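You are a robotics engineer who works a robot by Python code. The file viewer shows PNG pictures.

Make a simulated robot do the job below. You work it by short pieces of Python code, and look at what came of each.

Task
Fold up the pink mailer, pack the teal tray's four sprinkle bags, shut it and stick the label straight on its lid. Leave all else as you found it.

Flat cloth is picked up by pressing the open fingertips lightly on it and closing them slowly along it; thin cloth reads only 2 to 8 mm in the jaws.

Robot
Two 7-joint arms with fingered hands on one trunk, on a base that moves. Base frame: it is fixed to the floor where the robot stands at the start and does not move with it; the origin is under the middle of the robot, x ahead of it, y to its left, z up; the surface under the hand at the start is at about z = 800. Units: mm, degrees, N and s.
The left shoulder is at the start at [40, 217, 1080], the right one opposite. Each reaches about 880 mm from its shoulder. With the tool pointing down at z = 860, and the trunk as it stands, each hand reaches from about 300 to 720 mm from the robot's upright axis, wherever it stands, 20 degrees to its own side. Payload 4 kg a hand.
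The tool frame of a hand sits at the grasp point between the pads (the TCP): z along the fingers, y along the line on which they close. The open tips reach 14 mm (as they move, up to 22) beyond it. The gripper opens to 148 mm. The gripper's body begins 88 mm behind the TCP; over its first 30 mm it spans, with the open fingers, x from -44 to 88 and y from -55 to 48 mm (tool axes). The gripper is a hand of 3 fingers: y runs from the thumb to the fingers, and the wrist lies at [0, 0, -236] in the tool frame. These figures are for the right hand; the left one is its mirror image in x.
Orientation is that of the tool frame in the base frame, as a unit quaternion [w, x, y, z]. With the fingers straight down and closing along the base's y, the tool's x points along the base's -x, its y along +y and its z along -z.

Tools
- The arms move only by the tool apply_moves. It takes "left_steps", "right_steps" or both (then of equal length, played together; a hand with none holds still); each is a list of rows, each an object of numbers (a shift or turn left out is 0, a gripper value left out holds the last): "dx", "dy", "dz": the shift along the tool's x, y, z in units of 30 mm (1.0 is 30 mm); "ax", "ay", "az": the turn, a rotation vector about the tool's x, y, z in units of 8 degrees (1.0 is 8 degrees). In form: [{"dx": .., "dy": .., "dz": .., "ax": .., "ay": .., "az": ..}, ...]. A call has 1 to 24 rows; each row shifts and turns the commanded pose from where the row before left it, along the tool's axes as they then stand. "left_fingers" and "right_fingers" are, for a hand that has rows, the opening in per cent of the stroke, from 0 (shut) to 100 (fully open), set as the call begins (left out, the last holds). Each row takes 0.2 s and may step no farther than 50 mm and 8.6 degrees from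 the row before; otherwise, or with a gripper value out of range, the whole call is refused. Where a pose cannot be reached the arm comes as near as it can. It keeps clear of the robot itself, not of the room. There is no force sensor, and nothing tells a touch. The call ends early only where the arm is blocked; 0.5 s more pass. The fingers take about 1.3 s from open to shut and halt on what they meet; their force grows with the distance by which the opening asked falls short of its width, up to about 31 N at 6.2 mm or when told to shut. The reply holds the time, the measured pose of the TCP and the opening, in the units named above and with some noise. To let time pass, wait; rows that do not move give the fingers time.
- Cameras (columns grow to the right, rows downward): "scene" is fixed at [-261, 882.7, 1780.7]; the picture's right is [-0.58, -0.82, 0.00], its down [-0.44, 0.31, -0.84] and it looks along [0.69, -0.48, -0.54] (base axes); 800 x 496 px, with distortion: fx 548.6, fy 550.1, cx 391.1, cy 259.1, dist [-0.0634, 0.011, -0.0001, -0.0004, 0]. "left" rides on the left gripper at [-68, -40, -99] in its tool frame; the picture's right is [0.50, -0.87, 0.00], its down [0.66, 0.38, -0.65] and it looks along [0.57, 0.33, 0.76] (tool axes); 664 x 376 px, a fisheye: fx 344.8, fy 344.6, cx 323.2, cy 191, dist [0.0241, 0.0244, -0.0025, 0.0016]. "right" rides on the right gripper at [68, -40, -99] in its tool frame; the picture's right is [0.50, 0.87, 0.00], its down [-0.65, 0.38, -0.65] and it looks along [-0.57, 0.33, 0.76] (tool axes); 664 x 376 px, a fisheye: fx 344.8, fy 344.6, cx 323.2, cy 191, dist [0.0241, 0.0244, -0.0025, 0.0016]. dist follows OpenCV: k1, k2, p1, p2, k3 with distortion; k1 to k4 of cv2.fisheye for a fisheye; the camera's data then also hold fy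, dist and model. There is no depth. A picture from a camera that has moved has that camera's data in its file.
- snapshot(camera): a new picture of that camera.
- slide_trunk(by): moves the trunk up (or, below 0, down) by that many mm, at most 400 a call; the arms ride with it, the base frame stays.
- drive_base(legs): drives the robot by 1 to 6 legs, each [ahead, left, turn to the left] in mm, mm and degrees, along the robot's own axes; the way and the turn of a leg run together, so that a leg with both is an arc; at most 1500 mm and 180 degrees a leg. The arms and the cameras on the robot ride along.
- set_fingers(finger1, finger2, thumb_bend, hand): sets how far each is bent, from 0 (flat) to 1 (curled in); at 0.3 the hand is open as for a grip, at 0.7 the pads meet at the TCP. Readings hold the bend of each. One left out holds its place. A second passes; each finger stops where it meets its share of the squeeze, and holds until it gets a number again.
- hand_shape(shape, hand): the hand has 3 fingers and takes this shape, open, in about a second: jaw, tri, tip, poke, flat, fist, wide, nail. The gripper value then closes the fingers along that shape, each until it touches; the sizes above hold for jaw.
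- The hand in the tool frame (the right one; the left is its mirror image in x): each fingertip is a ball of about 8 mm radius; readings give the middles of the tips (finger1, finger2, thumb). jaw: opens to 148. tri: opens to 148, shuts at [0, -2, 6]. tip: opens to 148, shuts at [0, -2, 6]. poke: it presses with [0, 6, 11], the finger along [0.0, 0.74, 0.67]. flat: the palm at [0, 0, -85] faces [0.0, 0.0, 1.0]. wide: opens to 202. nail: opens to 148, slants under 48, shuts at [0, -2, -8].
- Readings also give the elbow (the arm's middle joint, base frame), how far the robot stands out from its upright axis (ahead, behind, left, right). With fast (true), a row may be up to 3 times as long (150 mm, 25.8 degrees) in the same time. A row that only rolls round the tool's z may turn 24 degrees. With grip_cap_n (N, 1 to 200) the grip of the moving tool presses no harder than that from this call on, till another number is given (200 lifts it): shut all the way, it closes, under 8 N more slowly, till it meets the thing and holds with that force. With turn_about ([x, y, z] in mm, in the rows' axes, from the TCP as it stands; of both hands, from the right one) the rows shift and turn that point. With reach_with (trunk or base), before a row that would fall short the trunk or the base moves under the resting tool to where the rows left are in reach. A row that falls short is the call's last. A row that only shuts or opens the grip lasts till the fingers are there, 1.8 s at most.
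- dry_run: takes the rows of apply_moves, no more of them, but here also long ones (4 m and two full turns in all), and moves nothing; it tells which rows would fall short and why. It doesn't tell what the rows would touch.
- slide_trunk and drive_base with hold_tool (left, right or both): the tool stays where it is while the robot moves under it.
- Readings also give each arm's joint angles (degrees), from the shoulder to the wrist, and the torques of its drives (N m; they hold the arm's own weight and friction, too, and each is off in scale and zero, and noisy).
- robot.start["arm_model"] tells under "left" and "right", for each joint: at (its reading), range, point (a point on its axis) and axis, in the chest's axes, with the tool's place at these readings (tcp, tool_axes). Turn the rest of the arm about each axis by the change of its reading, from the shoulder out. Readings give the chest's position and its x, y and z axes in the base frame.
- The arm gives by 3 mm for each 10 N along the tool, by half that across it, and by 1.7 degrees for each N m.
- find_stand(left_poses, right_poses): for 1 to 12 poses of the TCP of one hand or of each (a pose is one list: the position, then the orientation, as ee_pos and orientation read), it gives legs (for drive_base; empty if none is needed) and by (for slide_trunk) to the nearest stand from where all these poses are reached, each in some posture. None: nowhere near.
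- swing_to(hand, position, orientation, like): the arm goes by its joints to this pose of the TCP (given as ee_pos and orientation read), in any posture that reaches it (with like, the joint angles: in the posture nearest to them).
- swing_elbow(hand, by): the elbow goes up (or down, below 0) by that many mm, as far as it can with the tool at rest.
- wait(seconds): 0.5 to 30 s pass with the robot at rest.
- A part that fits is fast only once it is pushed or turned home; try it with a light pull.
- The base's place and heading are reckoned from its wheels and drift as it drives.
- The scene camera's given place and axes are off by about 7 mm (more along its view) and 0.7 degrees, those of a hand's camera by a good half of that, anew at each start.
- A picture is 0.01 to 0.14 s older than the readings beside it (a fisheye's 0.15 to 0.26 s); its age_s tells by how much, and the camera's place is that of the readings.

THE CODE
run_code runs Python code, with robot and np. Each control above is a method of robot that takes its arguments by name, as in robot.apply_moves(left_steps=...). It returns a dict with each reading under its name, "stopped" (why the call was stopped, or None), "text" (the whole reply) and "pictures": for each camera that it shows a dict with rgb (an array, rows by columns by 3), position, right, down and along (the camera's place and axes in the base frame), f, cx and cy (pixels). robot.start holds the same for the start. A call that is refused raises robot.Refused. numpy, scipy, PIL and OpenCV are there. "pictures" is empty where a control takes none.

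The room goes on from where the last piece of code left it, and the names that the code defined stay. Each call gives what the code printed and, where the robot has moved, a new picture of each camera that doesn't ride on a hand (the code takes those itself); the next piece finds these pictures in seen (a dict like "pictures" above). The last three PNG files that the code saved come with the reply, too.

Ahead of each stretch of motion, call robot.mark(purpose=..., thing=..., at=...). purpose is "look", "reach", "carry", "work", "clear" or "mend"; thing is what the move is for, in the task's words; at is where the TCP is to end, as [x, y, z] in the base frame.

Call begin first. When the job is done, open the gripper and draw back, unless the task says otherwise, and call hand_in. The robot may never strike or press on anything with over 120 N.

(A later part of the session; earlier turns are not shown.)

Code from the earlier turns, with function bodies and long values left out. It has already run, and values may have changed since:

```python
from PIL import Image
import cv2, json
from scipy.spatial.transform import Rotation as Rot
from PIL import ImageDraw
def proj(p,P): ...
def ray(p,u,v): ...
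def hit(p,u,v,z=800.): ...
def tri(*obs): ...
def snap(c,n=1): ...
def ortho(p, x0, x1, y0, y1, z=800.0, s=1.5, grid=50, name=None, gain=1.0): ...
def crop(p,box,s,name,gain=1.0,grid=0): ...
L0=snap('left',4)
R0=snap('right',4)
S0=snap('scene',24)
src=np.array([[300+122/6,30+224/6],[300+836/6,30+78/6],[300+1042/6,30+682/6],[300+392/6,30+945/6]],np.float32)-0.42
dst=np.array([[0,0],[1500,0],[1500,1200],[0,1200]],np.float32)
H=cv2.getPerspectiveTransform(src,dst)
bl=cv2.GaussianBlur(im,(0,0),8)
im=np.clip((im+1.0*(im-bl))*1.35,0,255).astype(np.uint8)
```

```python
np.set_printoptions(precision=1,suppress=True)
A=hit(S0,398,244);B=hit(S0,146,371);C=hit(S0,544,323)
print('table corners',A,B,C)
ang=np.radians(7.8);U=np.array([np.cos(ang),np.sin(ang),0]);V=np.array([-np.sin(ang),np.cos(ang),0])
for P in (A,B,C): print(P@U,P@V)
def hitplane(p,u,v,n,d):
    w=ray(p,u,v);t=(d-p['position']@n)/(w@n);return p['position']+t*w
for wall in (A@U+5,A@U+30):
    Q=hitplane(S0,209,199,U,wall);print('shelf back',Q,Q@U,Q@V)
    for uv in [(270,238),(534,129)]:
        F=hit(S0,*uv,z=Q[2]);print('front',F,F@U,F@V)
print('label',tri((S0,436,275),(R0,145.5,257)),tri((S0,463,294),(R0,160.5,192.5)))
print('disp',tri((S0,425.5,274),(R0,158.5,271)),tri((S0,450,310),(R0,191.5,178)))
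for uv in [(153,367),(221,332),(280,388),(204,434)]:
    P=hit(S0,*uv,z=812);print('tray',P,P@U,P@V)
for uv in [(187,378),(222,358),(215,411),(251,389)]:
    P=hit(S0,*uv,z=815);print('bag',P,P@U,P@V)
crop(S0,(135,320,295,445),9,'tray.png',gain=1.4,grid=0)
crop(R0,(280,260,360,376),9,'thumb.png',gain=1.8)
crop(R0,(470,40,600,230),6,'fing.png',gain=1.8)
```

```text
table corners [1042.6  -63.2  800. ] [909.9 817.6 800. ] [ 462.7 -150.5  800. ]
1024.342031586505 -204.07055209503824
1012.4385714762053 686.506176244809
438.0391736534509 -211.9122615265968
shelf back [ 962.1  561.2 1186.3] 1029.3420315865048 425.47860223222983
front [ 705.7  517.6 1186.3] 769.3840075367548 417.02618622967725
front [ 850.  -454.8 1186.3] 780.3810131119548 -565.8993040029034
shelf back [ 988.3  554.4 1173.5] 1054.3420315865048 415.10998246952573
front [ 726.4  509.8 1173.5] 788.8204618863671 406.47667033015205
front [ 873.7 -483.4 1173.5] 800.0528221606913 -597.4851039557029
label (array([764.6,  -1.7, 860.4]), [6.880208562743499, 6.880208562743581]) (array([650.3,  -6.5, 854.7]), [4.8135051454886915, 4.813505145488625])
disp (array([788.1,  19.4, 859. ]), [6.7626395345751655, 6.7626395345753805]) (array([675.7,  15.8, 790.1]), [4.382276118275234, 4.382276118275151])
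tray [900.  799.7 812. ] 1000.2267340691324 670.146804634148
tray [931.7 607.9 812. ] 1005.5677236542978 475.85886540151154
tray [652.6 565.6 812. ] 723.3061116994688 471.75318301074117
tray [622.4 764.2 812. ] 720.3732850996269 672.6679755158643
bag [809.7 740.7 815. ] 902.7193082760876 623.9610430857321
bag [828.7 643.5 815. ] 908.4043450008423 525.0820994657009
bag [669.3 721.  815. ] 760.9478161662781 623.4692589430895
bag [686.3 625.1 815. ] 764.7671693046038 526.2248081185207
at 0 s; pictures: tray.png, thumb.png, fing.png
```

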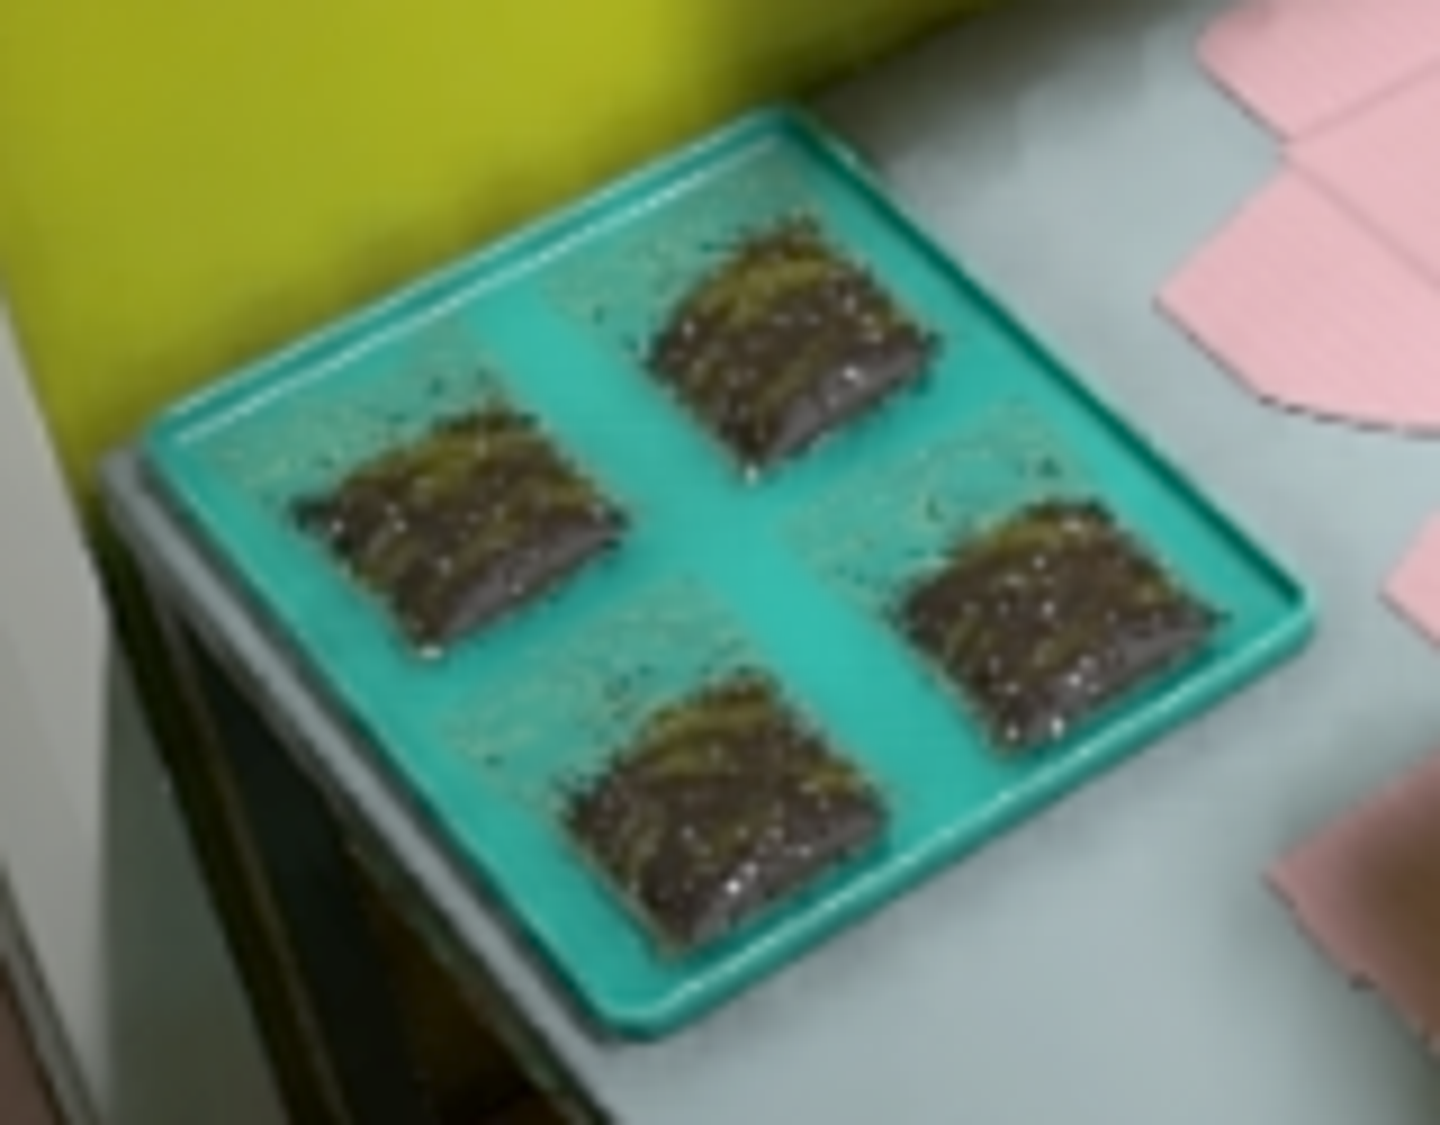

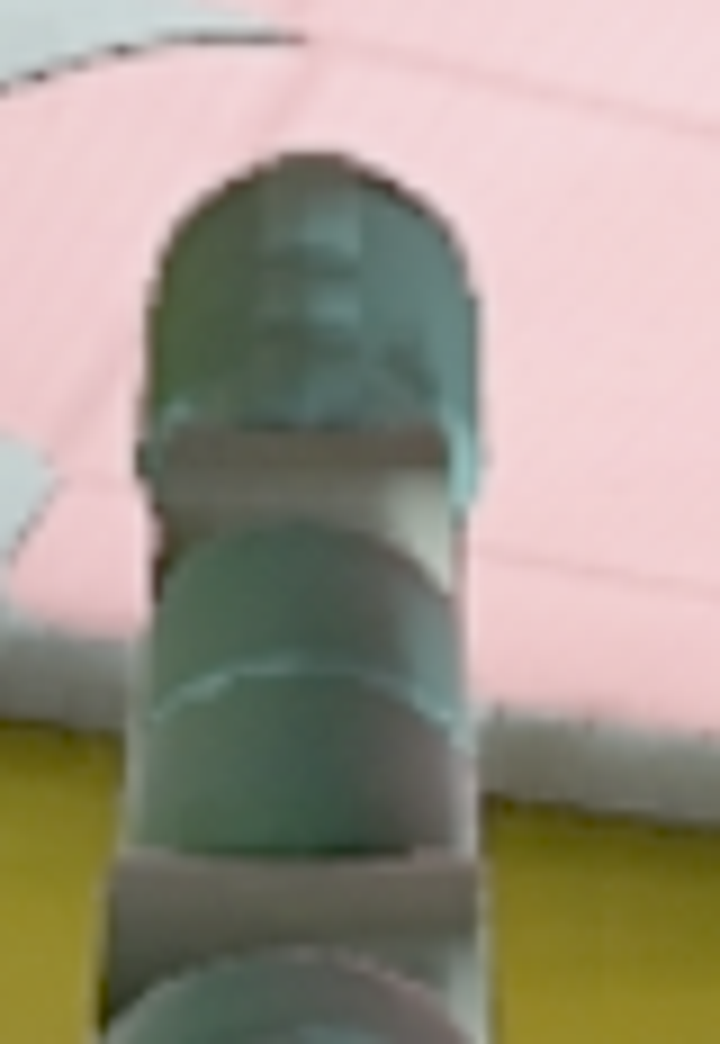

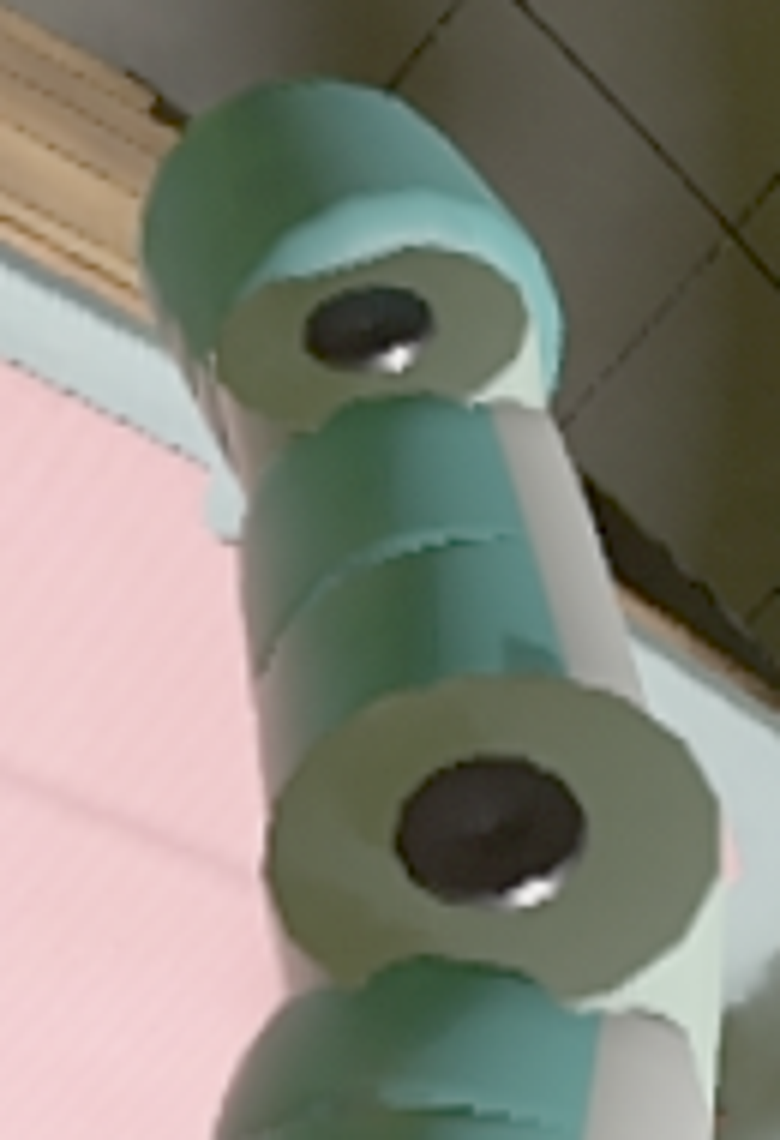

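```python
def q2R(q): return Rot.from_quat([q[1],q[2],q[3],q[0]]).as_matrix()
def R2q(R):
    q=Rot.from_matrix(R).as_quat(); return [float(q[3]),float(q[0]),float(q[1]),float(q[2])]
def rv(axis,deg):
    a=np.array(axis,float); return Rot.from_rotvec(a/np.linalg.norm(a)*np.radians(deg)).as_matrix()
last=robot.start
CMD={}
def meas(h,r=None):
    r=r or last
    return np.array(r[h+'_ee_pos'],float),q2R(r[h+'_orientation'])
def sync(*hs):
    for h in hs or ('left','right'): CMD[h]=meas(h)
def tips(h,r=None):
    r=r or last
    p,R=meas(h,r); return p+np.array(r[h+'_fingertips'])@R.T
def upd(r):
    global last
    last=r
    if r['stopped']: print('STOPPED',r['stopped'])
    return r
AM=robot.start['arm_model']
def fk(h,q):
    m=AM[h];R=np.eye(3);t=np.zeros(3);pts=[];axs=[]
    for i in range(7):
        a=np.array(m['axis'][i]);a=a/np.linalg.norm(a);c=np.array(m['point'][i])
        pts.append(R@c+t);axs.append(R@a)
        Ri=Rot.from_rotvec(a*np.radians(q[i]-m['at'][i])).as_matrix()
        t=t+R@(c-Ri@c);R=R@Ri
    return R@np.array(m['tcp'])+t,R@np.array(m['tool_axes']).T,np.array(pts),np.array(axs)
def chest(r=None):
    r=r or last
    return np.array(r['chest position']),np.array(r['chest axes']).T
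for h in ('left','right'):
    p,R,_,_=fk(h,last[h+'_joint angles']);c,Rc=chest();print(c+Rc@p,last[h+'_ee_pos'])
robot.mark(purpose='reach',thing='pink mailer',at=[500,320,1000])
upd(robot.drive_base(legs=[[73,240,7.8]]))
print(last['text'])
sync()
```

```text
[424.9 458.6 989.8] [429.8, 461.8, 986.4]
[ 443.7   65.3 1013.2] [448.0, 67.1, 1008.3]
time_s: 2.7
left_ee_pos: [422.9, 751.4, 985.3]
left_orientation: [-0.001, -0.067, 0.998, -0.001]
left_opening: 148.1
left_shape: jaw
left_bend: [0.3, 0.3, 0.3]
left_fingertips: [[-70.0, 41.0, 5.7], [71.4, 41.1, 6.2], [0.1, -82.8, 5.6]]
left_joint angles: [-22.4, 128.0, 13.5, 96.5, -81.9, 88.8, -102.2]
left_joint torques: [9.98, 10.51, 5.27, -3.5, -0.02, -0.06, -0.03]
left_elbow: [145.2, 750.9, 1281.1]
right_ee_pos: [492.1, 363.8, 1008.8]
right_orientation: [0.0, -0.068, 0.998, -0.001]
right_opening: 147.9
right_shape: jaw
right_bend: [0.3, 0.3, 0.3]
right_fingertips: [[71.0, 40.8, 6.1], [-70.8, 41.0, 5.2], [0.4, -82.2, 5.8]]
right_joint angles: [109.2, 2.9, -85.2, 84.7, 149.3, -119.9, 34.6]
right_joint torques: [20.7, 1.52, 5.58, -0.51, 0.2, 0.03, 0.04]
right_elbow: [468.7, 86.2, 1202.6]
trunk travel left (down, up): [-250.0, 256.0]
robot x, y, heading: [58.4, 235.2, 7.9]
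stands out: [530.0, 276.0, 577.0, 277.0]
chest position: [61.2, 240.1, 1079.2]
chest axes: [[0.9911, 0.1331, -0.0039], [-0.1331, 0.9911, -0.0015], [0.0037, 0.002, 1.0]]
at 3 s; pictures: scene
```

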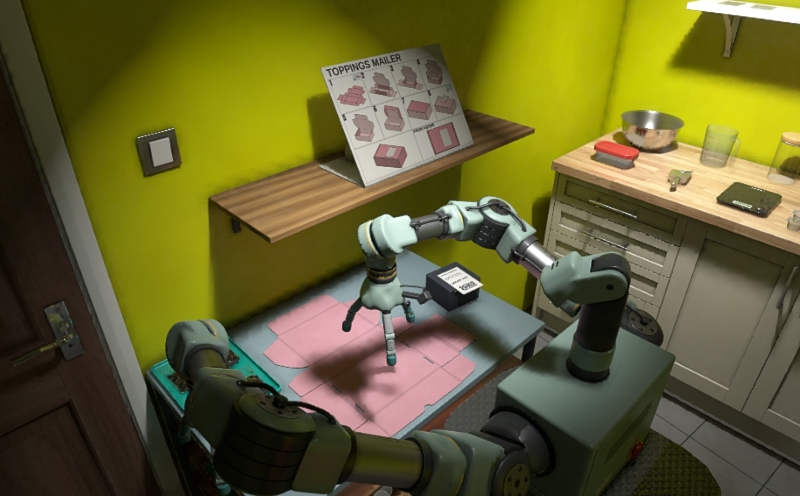

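```python
S1=snap('scene',8);L1=snap('left',4);R1=snap('right',4)
ortho(R1,380,1000,0,780,name='or.png',s=1.7,gain=0.7,z=801)
ortho(S1,380,1000,0,780,name='os.png',s=1.7,gain=0.9,z=801)
crop(L1,(0,0,664,376),2,'l.png',gain=1.3)
```

```text
at 3 s; pictures: or.png, os.png, l.png
```

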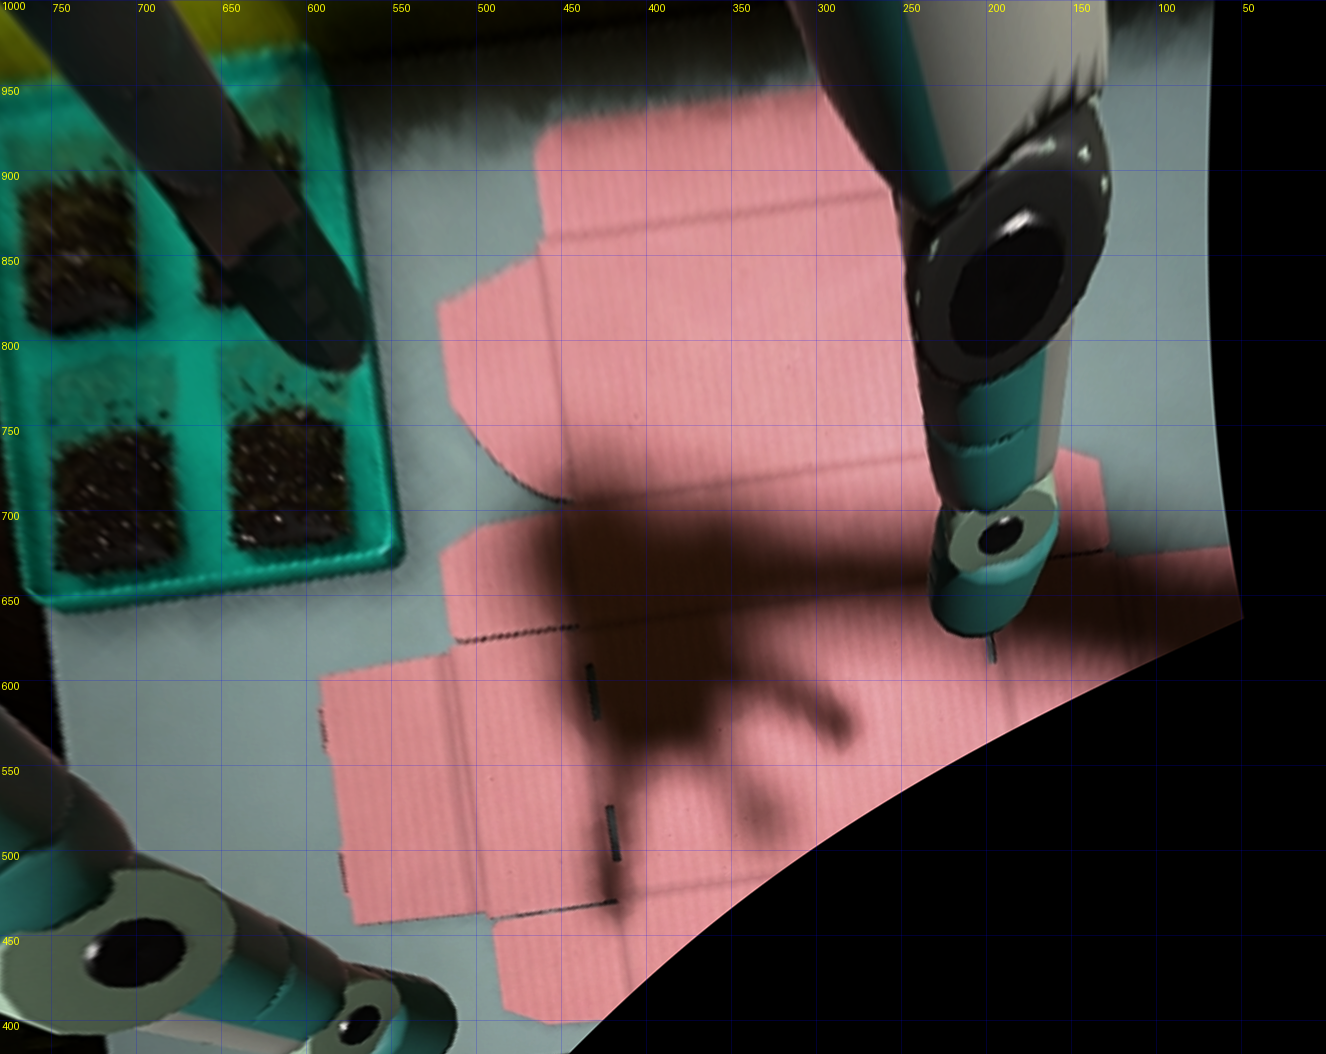

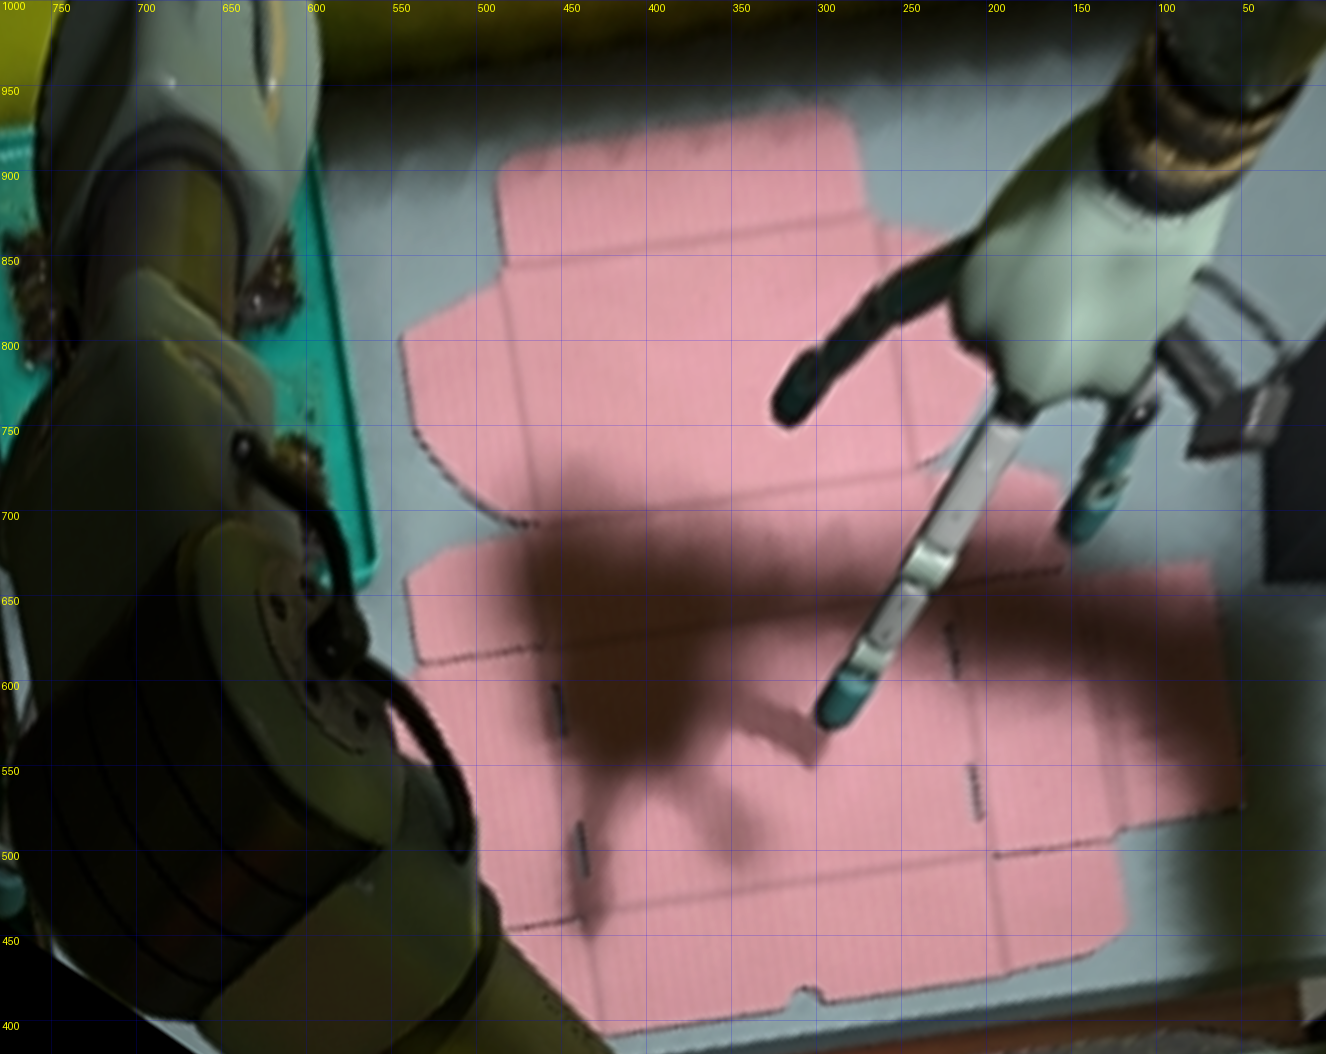

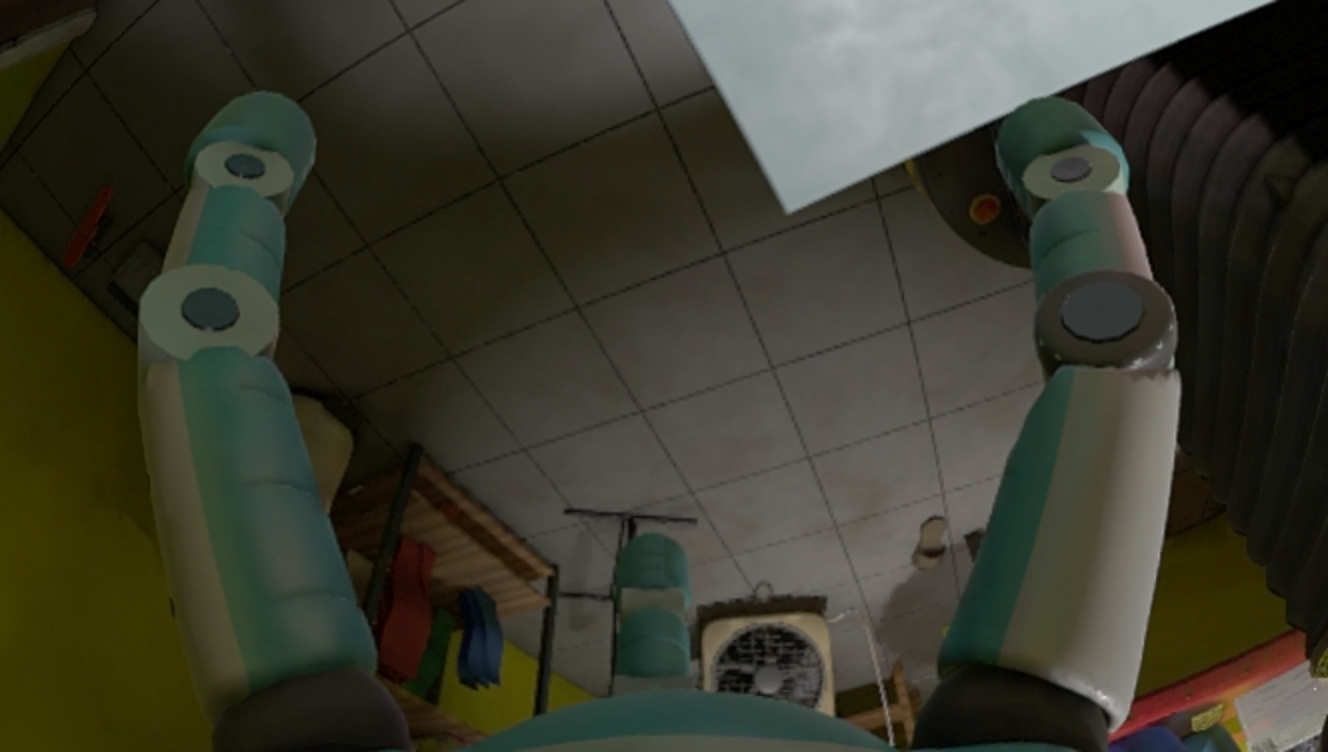

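```python
BX=dict(o=np.array([568.,309.,0.]),yaw=8.0)
def RB(B=None): B=B or BX; return rv([0,0,1],B['yaw'])
def b2w(P,B=None): B=B or BX; return np.asarray(P,float)@RB(B).T+B['o']
def w2b(P,B=None): B=B or BX; return (np.asarray(P,float)-B['o'])@RB(B)
def orthoB(p,x0,x1,y0,y1,z=801.,s=1.5,grid=50,name=None,gain=1.0,B=None,norm=False):
    xs=np.arange(x1,x0,-1/s); ys=np.arange(y1,y0,-1/s)
    Y,X=np.meshgrid(ys,xs); P=b2w(np.stack([X,Y,np.full_like(X,z)],-1),B)
    uv=proj(p,P).astype(np.float32)
    im=cv2.remap(p['rgb'],uv[...,0],uv[...,1],cv2.INTER_CUBIC)
    if gain!=1: im=np.clip(255*(im/255.)**(1/gain),0,255).astype(np.uint8)
    if norm:
        f=im.astype(np.float32)+4;g=cv2.GaussianBlur(f.mean(2),(0,0),6*s)[...,None]
        im=np.clip(140*(f/g)**1.6,0,255).astype(np.uint8)
    I=Image.fromarray(im);D=ImageDraw.Draw(I,'RGBA')
    if grid:
        for x in range(int(np.ceil(x0/grid)*grid),int(x1)+1,grid):
            D.line([(0,(x1-x)*s),(I.width,(x1-x)*s)],fill=(0,0,255,40));D.text((2,(x1-x)*s),str(x),fill=(255,255,0))
        for y in range(int(np.ceil(y0/grid)*grid),int(y1)+1,grid):
            D.line([((y1-y)*s,0),((y1-y)*s,I.height)],fill=(0,0,255,40));D.text(((y1-y)*s+2,2),str(y),fill=(255,255,0))
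    if name: I.save(name)
    return I
orthoB(R1,-170,400,-300,300,s=2,name='a.png',norm=True,grid=100)
orthoB(R0,-180,400,-300,300,s=2,name='b.png',norm=True,grid=100)
orthoB(S1,-180,400,-300,300,s=2,name='c.png',norm=True,grid=100)
```

```text
at 3 s; pictures: a.png, b.png, c.png
```

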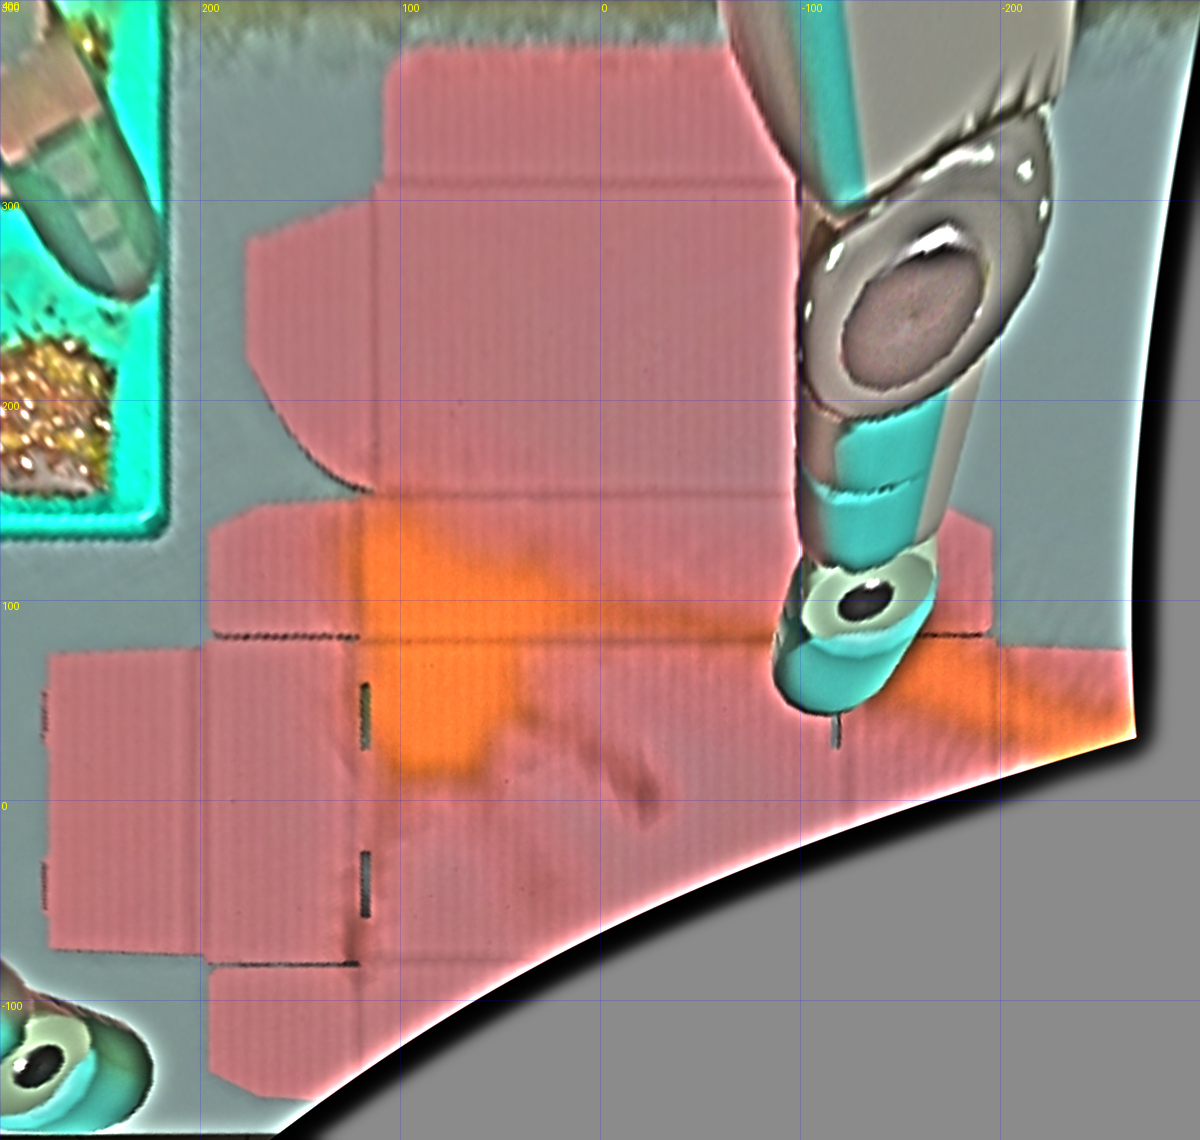

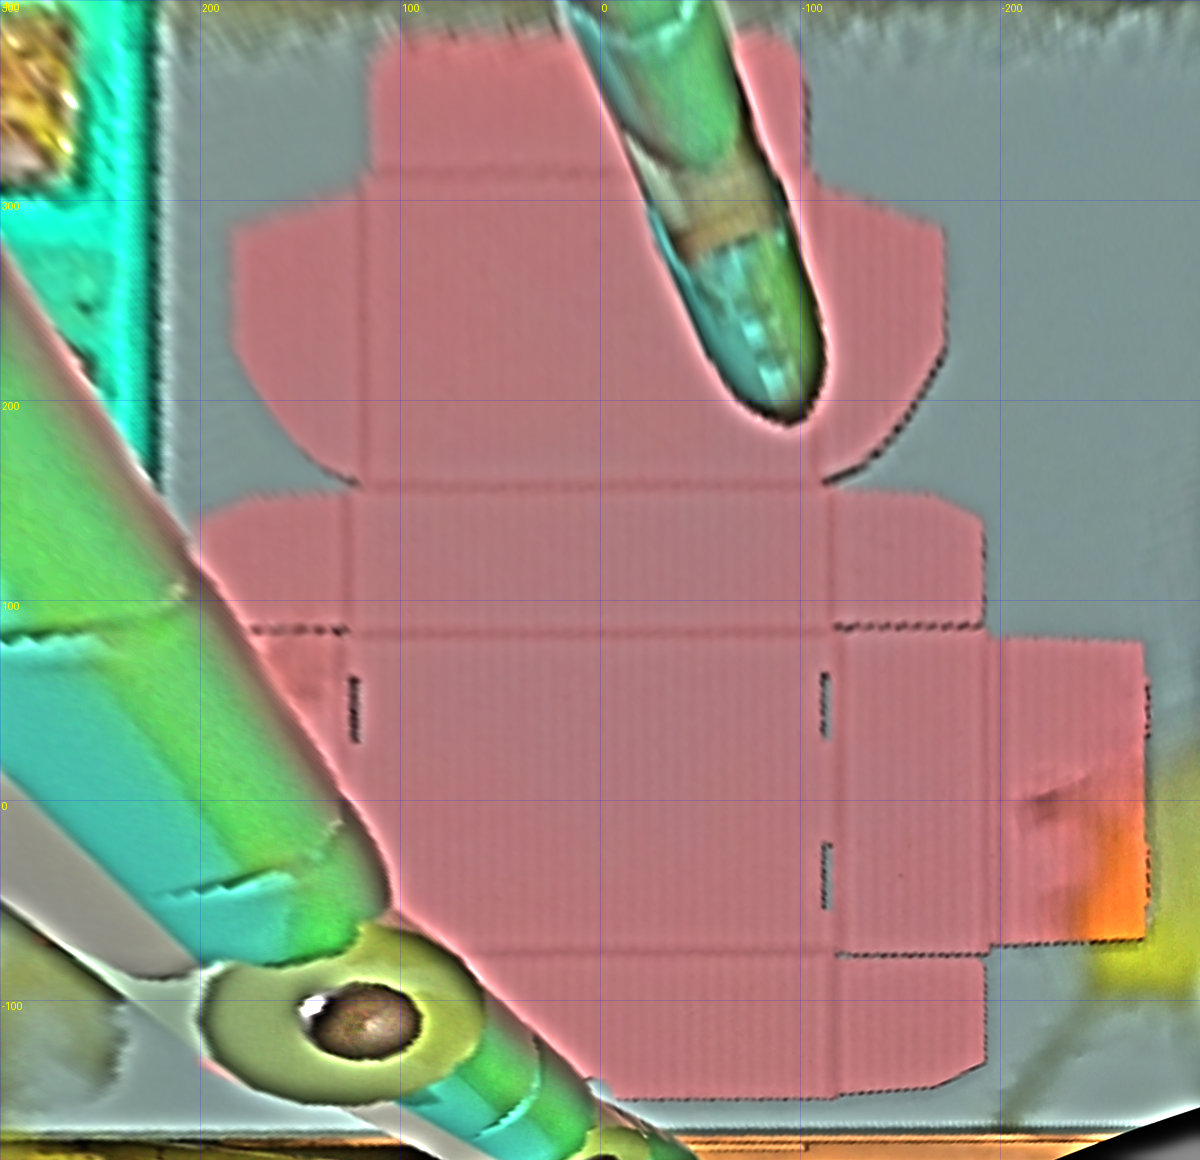

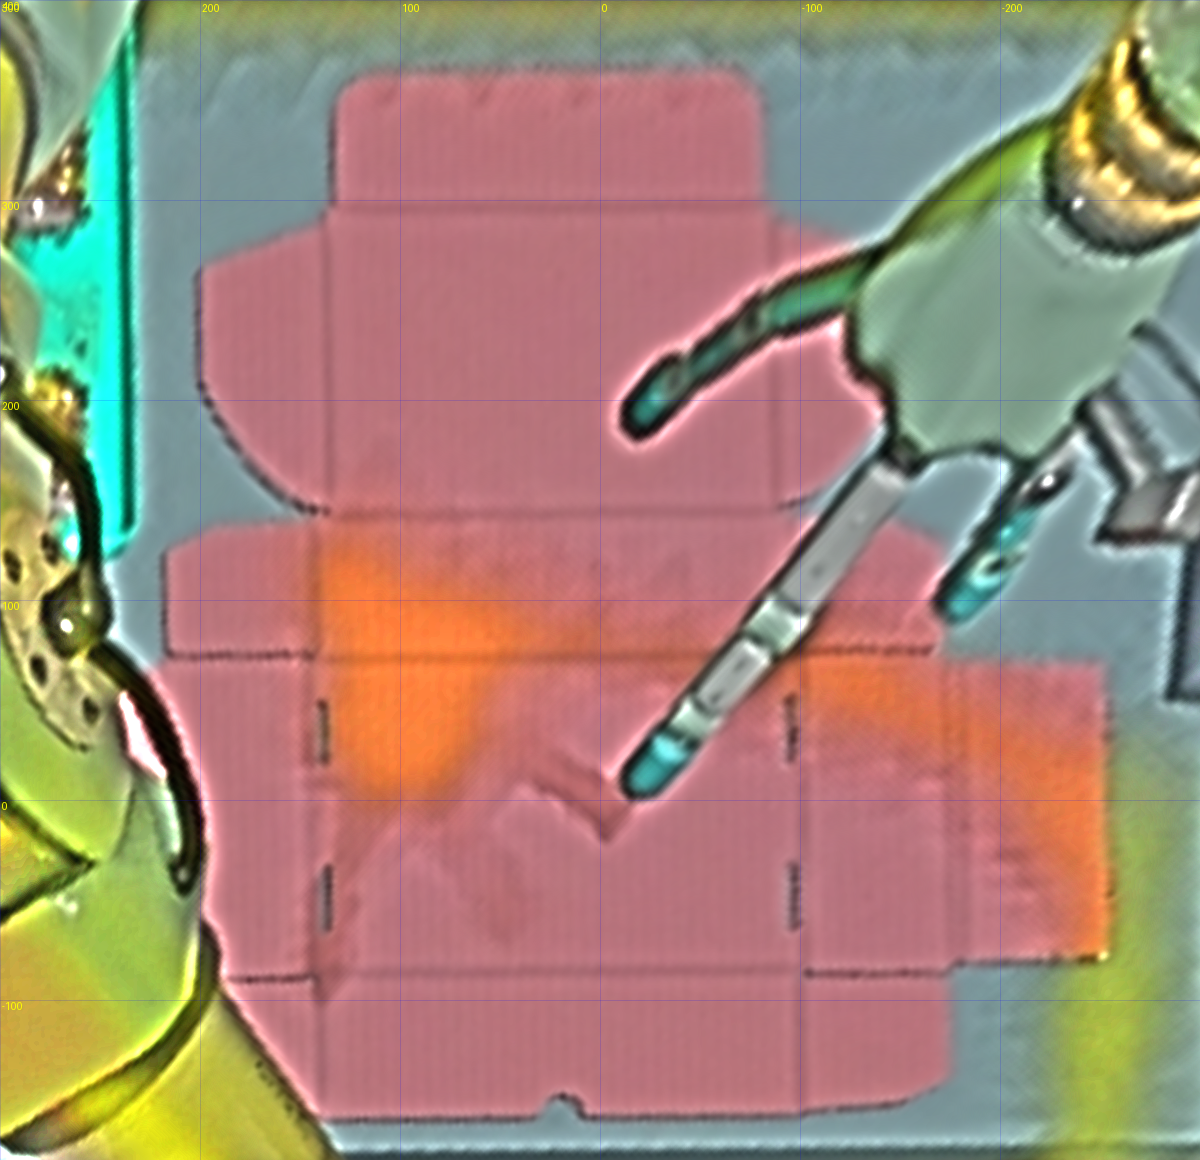

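```python
robot.mark(purpose='reach',thing='pink mailer',at=[700,150,840])
upd(robot.set_fingers(finger1=1,finger2=1,thumb_bend=0,hand='right'))
print(last['right_bend'],last['right_fingertips'],last['right_opening'],last['right_shape'])
R2=snap('right',2);S2=snap('scene',4)
crop(R2,(0,0,664,376),2,'r.png',gain=1.3)
crop(S2,(330,240,450,380),8,'s.png',gain=1.5)
```

```text
[0.75, 0.75, 0.1] [[5.7, -5.9, -2.8], [-5.1, -6.1, -3.3], [0.5, -111.9, -14.1]] 91.6 fingers
at 5 s; pictures: scene, r.png, s.png
```

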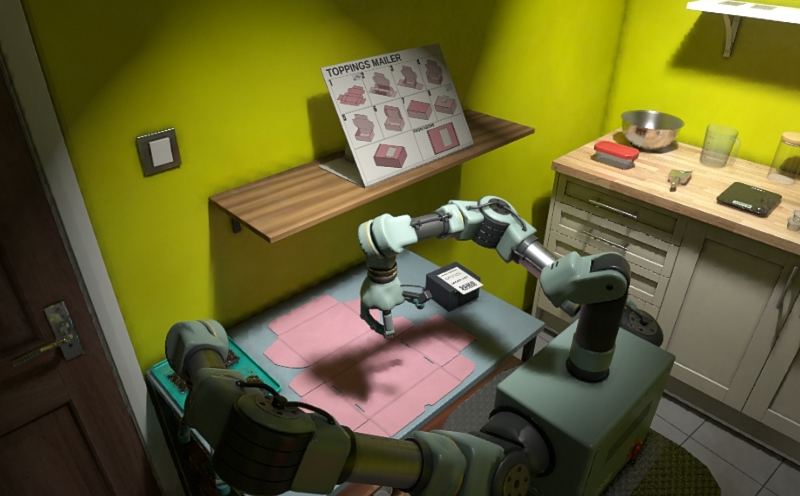

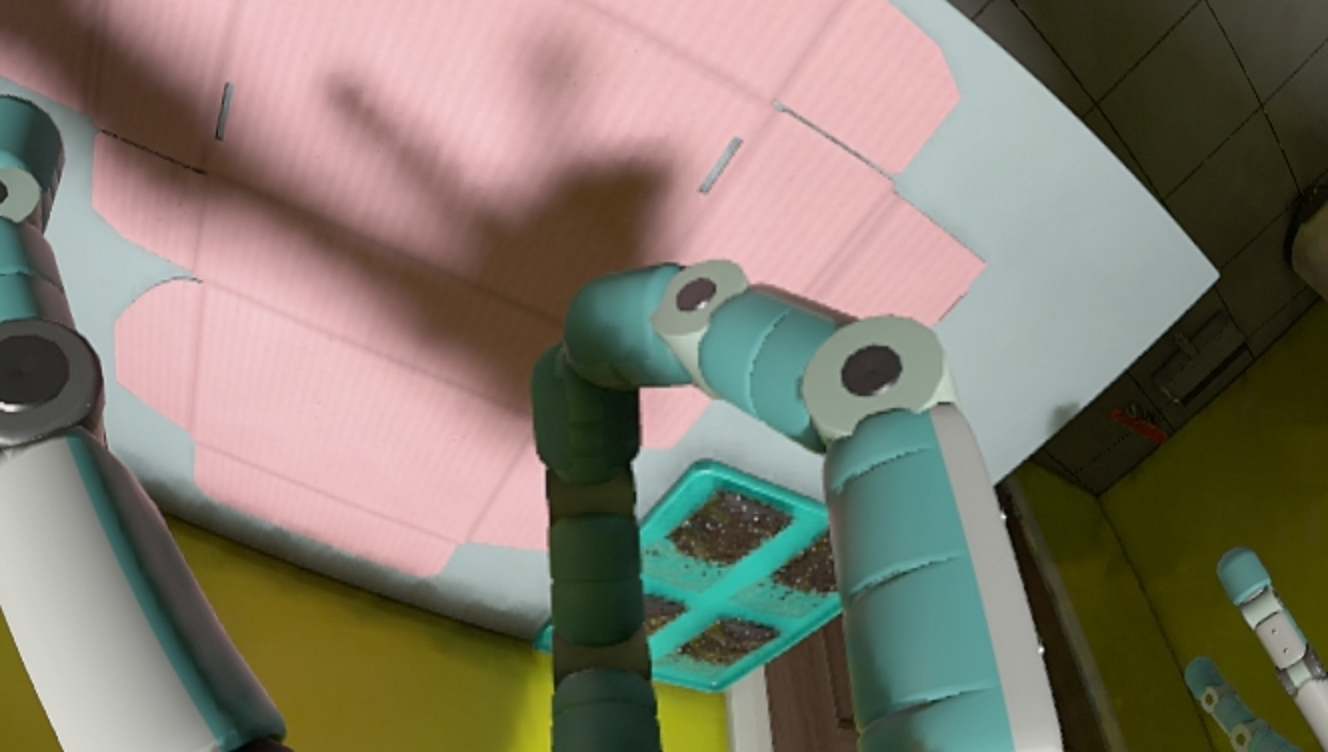

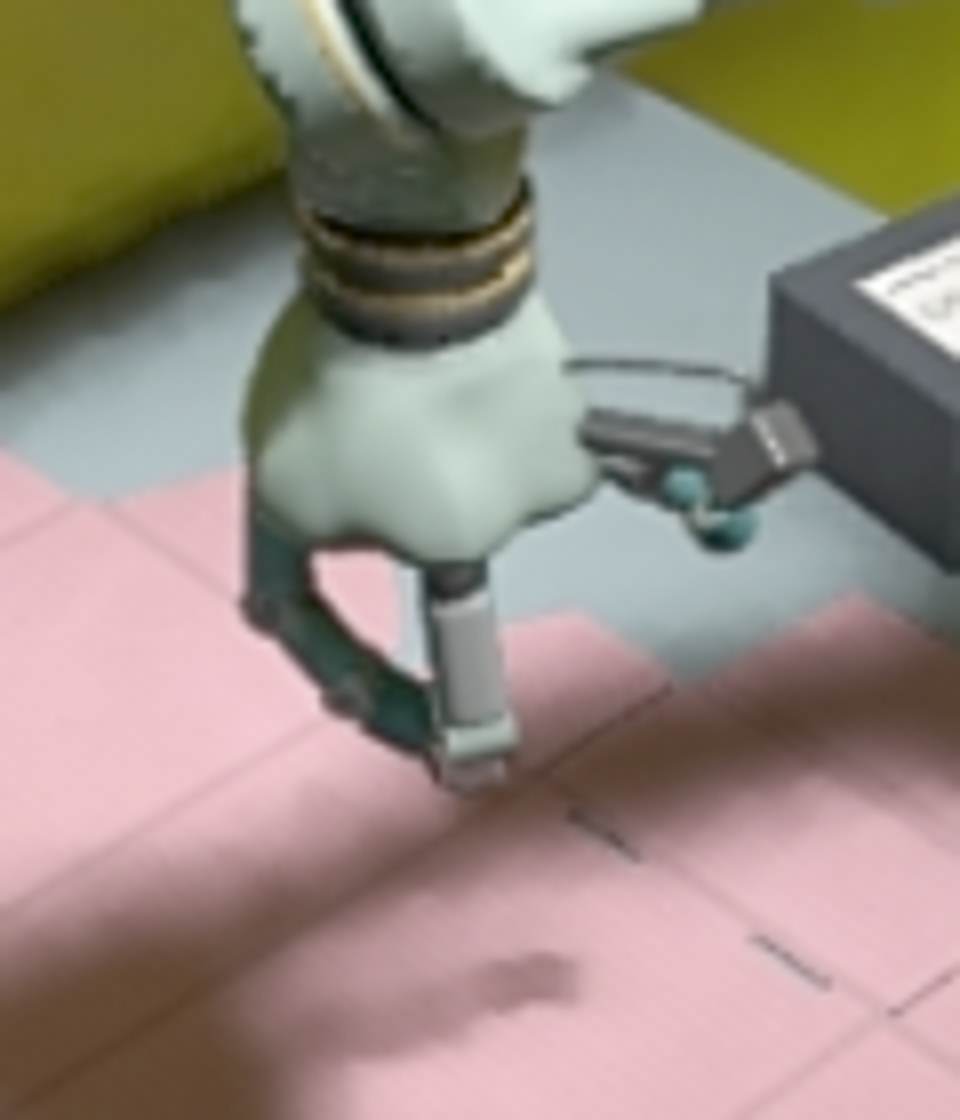

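```python
def toolcam(h):
    s=1 if h=='right' else -1
    a=np.array([-0.567*s,0.327,0.756]);a/=np.linalg.norm(a)
    r=np.array([0.5,0.866*s,0]);r-=a*(a@r);r/=np.linalg.norm(r);d=np.cross(a,r)
    return dict(position=np.array([68.*s,-40,-99]),right=r,down=d,along=a,f=344.8,fy=344.6,cx=323.2,cy=191.,dist=np.array([0.0241,0.0244,-0.0025,0.0016]),model='fisheye')
TC=toolcam('right');print(TC['right'],TC['down'])
def fpt(uv,er,off):
    er=np.array(er,float);n=np.cross([0,0,1],er)
    if n@TC['position']<0:n=-n
    X=hitplane(TC,uv[0],uv[1],n,off);return np.array([X@er,X[2]])
e1=[.866,.5,0];et=[0,-1,0]
for nm,er,pip,dip,tip in [('f .3',e1,(551,178),(531,94),[71,40.8,6.1]),('f .75',e1,(436,185),(348,146),[5.7,-5.9,-2.8]),('t .3',et,(66,178),(90,95),[.4,-82.2,5.8]),('t .1',et,(16,186),(-3,96),[.5,-111.9,-14.1])]:
    a=fpt(pip,er,10);b=fpt(dip,er,9.5);t=np.array([np.array(tip)@np.array(er),tip[2]])
    print(nm,a,b,t,np.linalg.norm(b-a),np.linalg.norm(t-b),np.degrees(np.arctan2(*(b-a))),np.degrees(np.arctan2(*(t-b))),proj(TC,np.array(tip)))
crop(R2,(250,110,400,230),9,'r.png',gain=1.5,grid=0)
```

```text
[0.5 0.9 0. ] [-0.7  0.4 -0.7]
f .3 [ 61.2 -49. ] [ 72.5 -17.4] [81.9  6.1] 33.563772594260314 25.27937743867199 19.70676776991527 21.85360288655963 [526.8  76.6]
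f .75 [ 36.6 -36.8] [14.3 -2.6] [ 2.  -2.8] 40.84609260859645 12.287339381191318 -33.2042096751854 -90.74915447764398 [318.6 164.2]
t .3 [ 67.5 -52.8] [ 78.7 -23.4] [82.2  5.8] 31.505282536071423 29.35951702682457 20.811895189043685 6.798289144438027 [121.8  75.7]
t .1 [ 75.3 -59.9] [ 98.3 -38.7] [111.9 -14.1] 31.266613950813344 28.08431568700609 47.16704654799109 29.020399896415203 [18.3 68.6]
at 5 s; pictures: r.png
```

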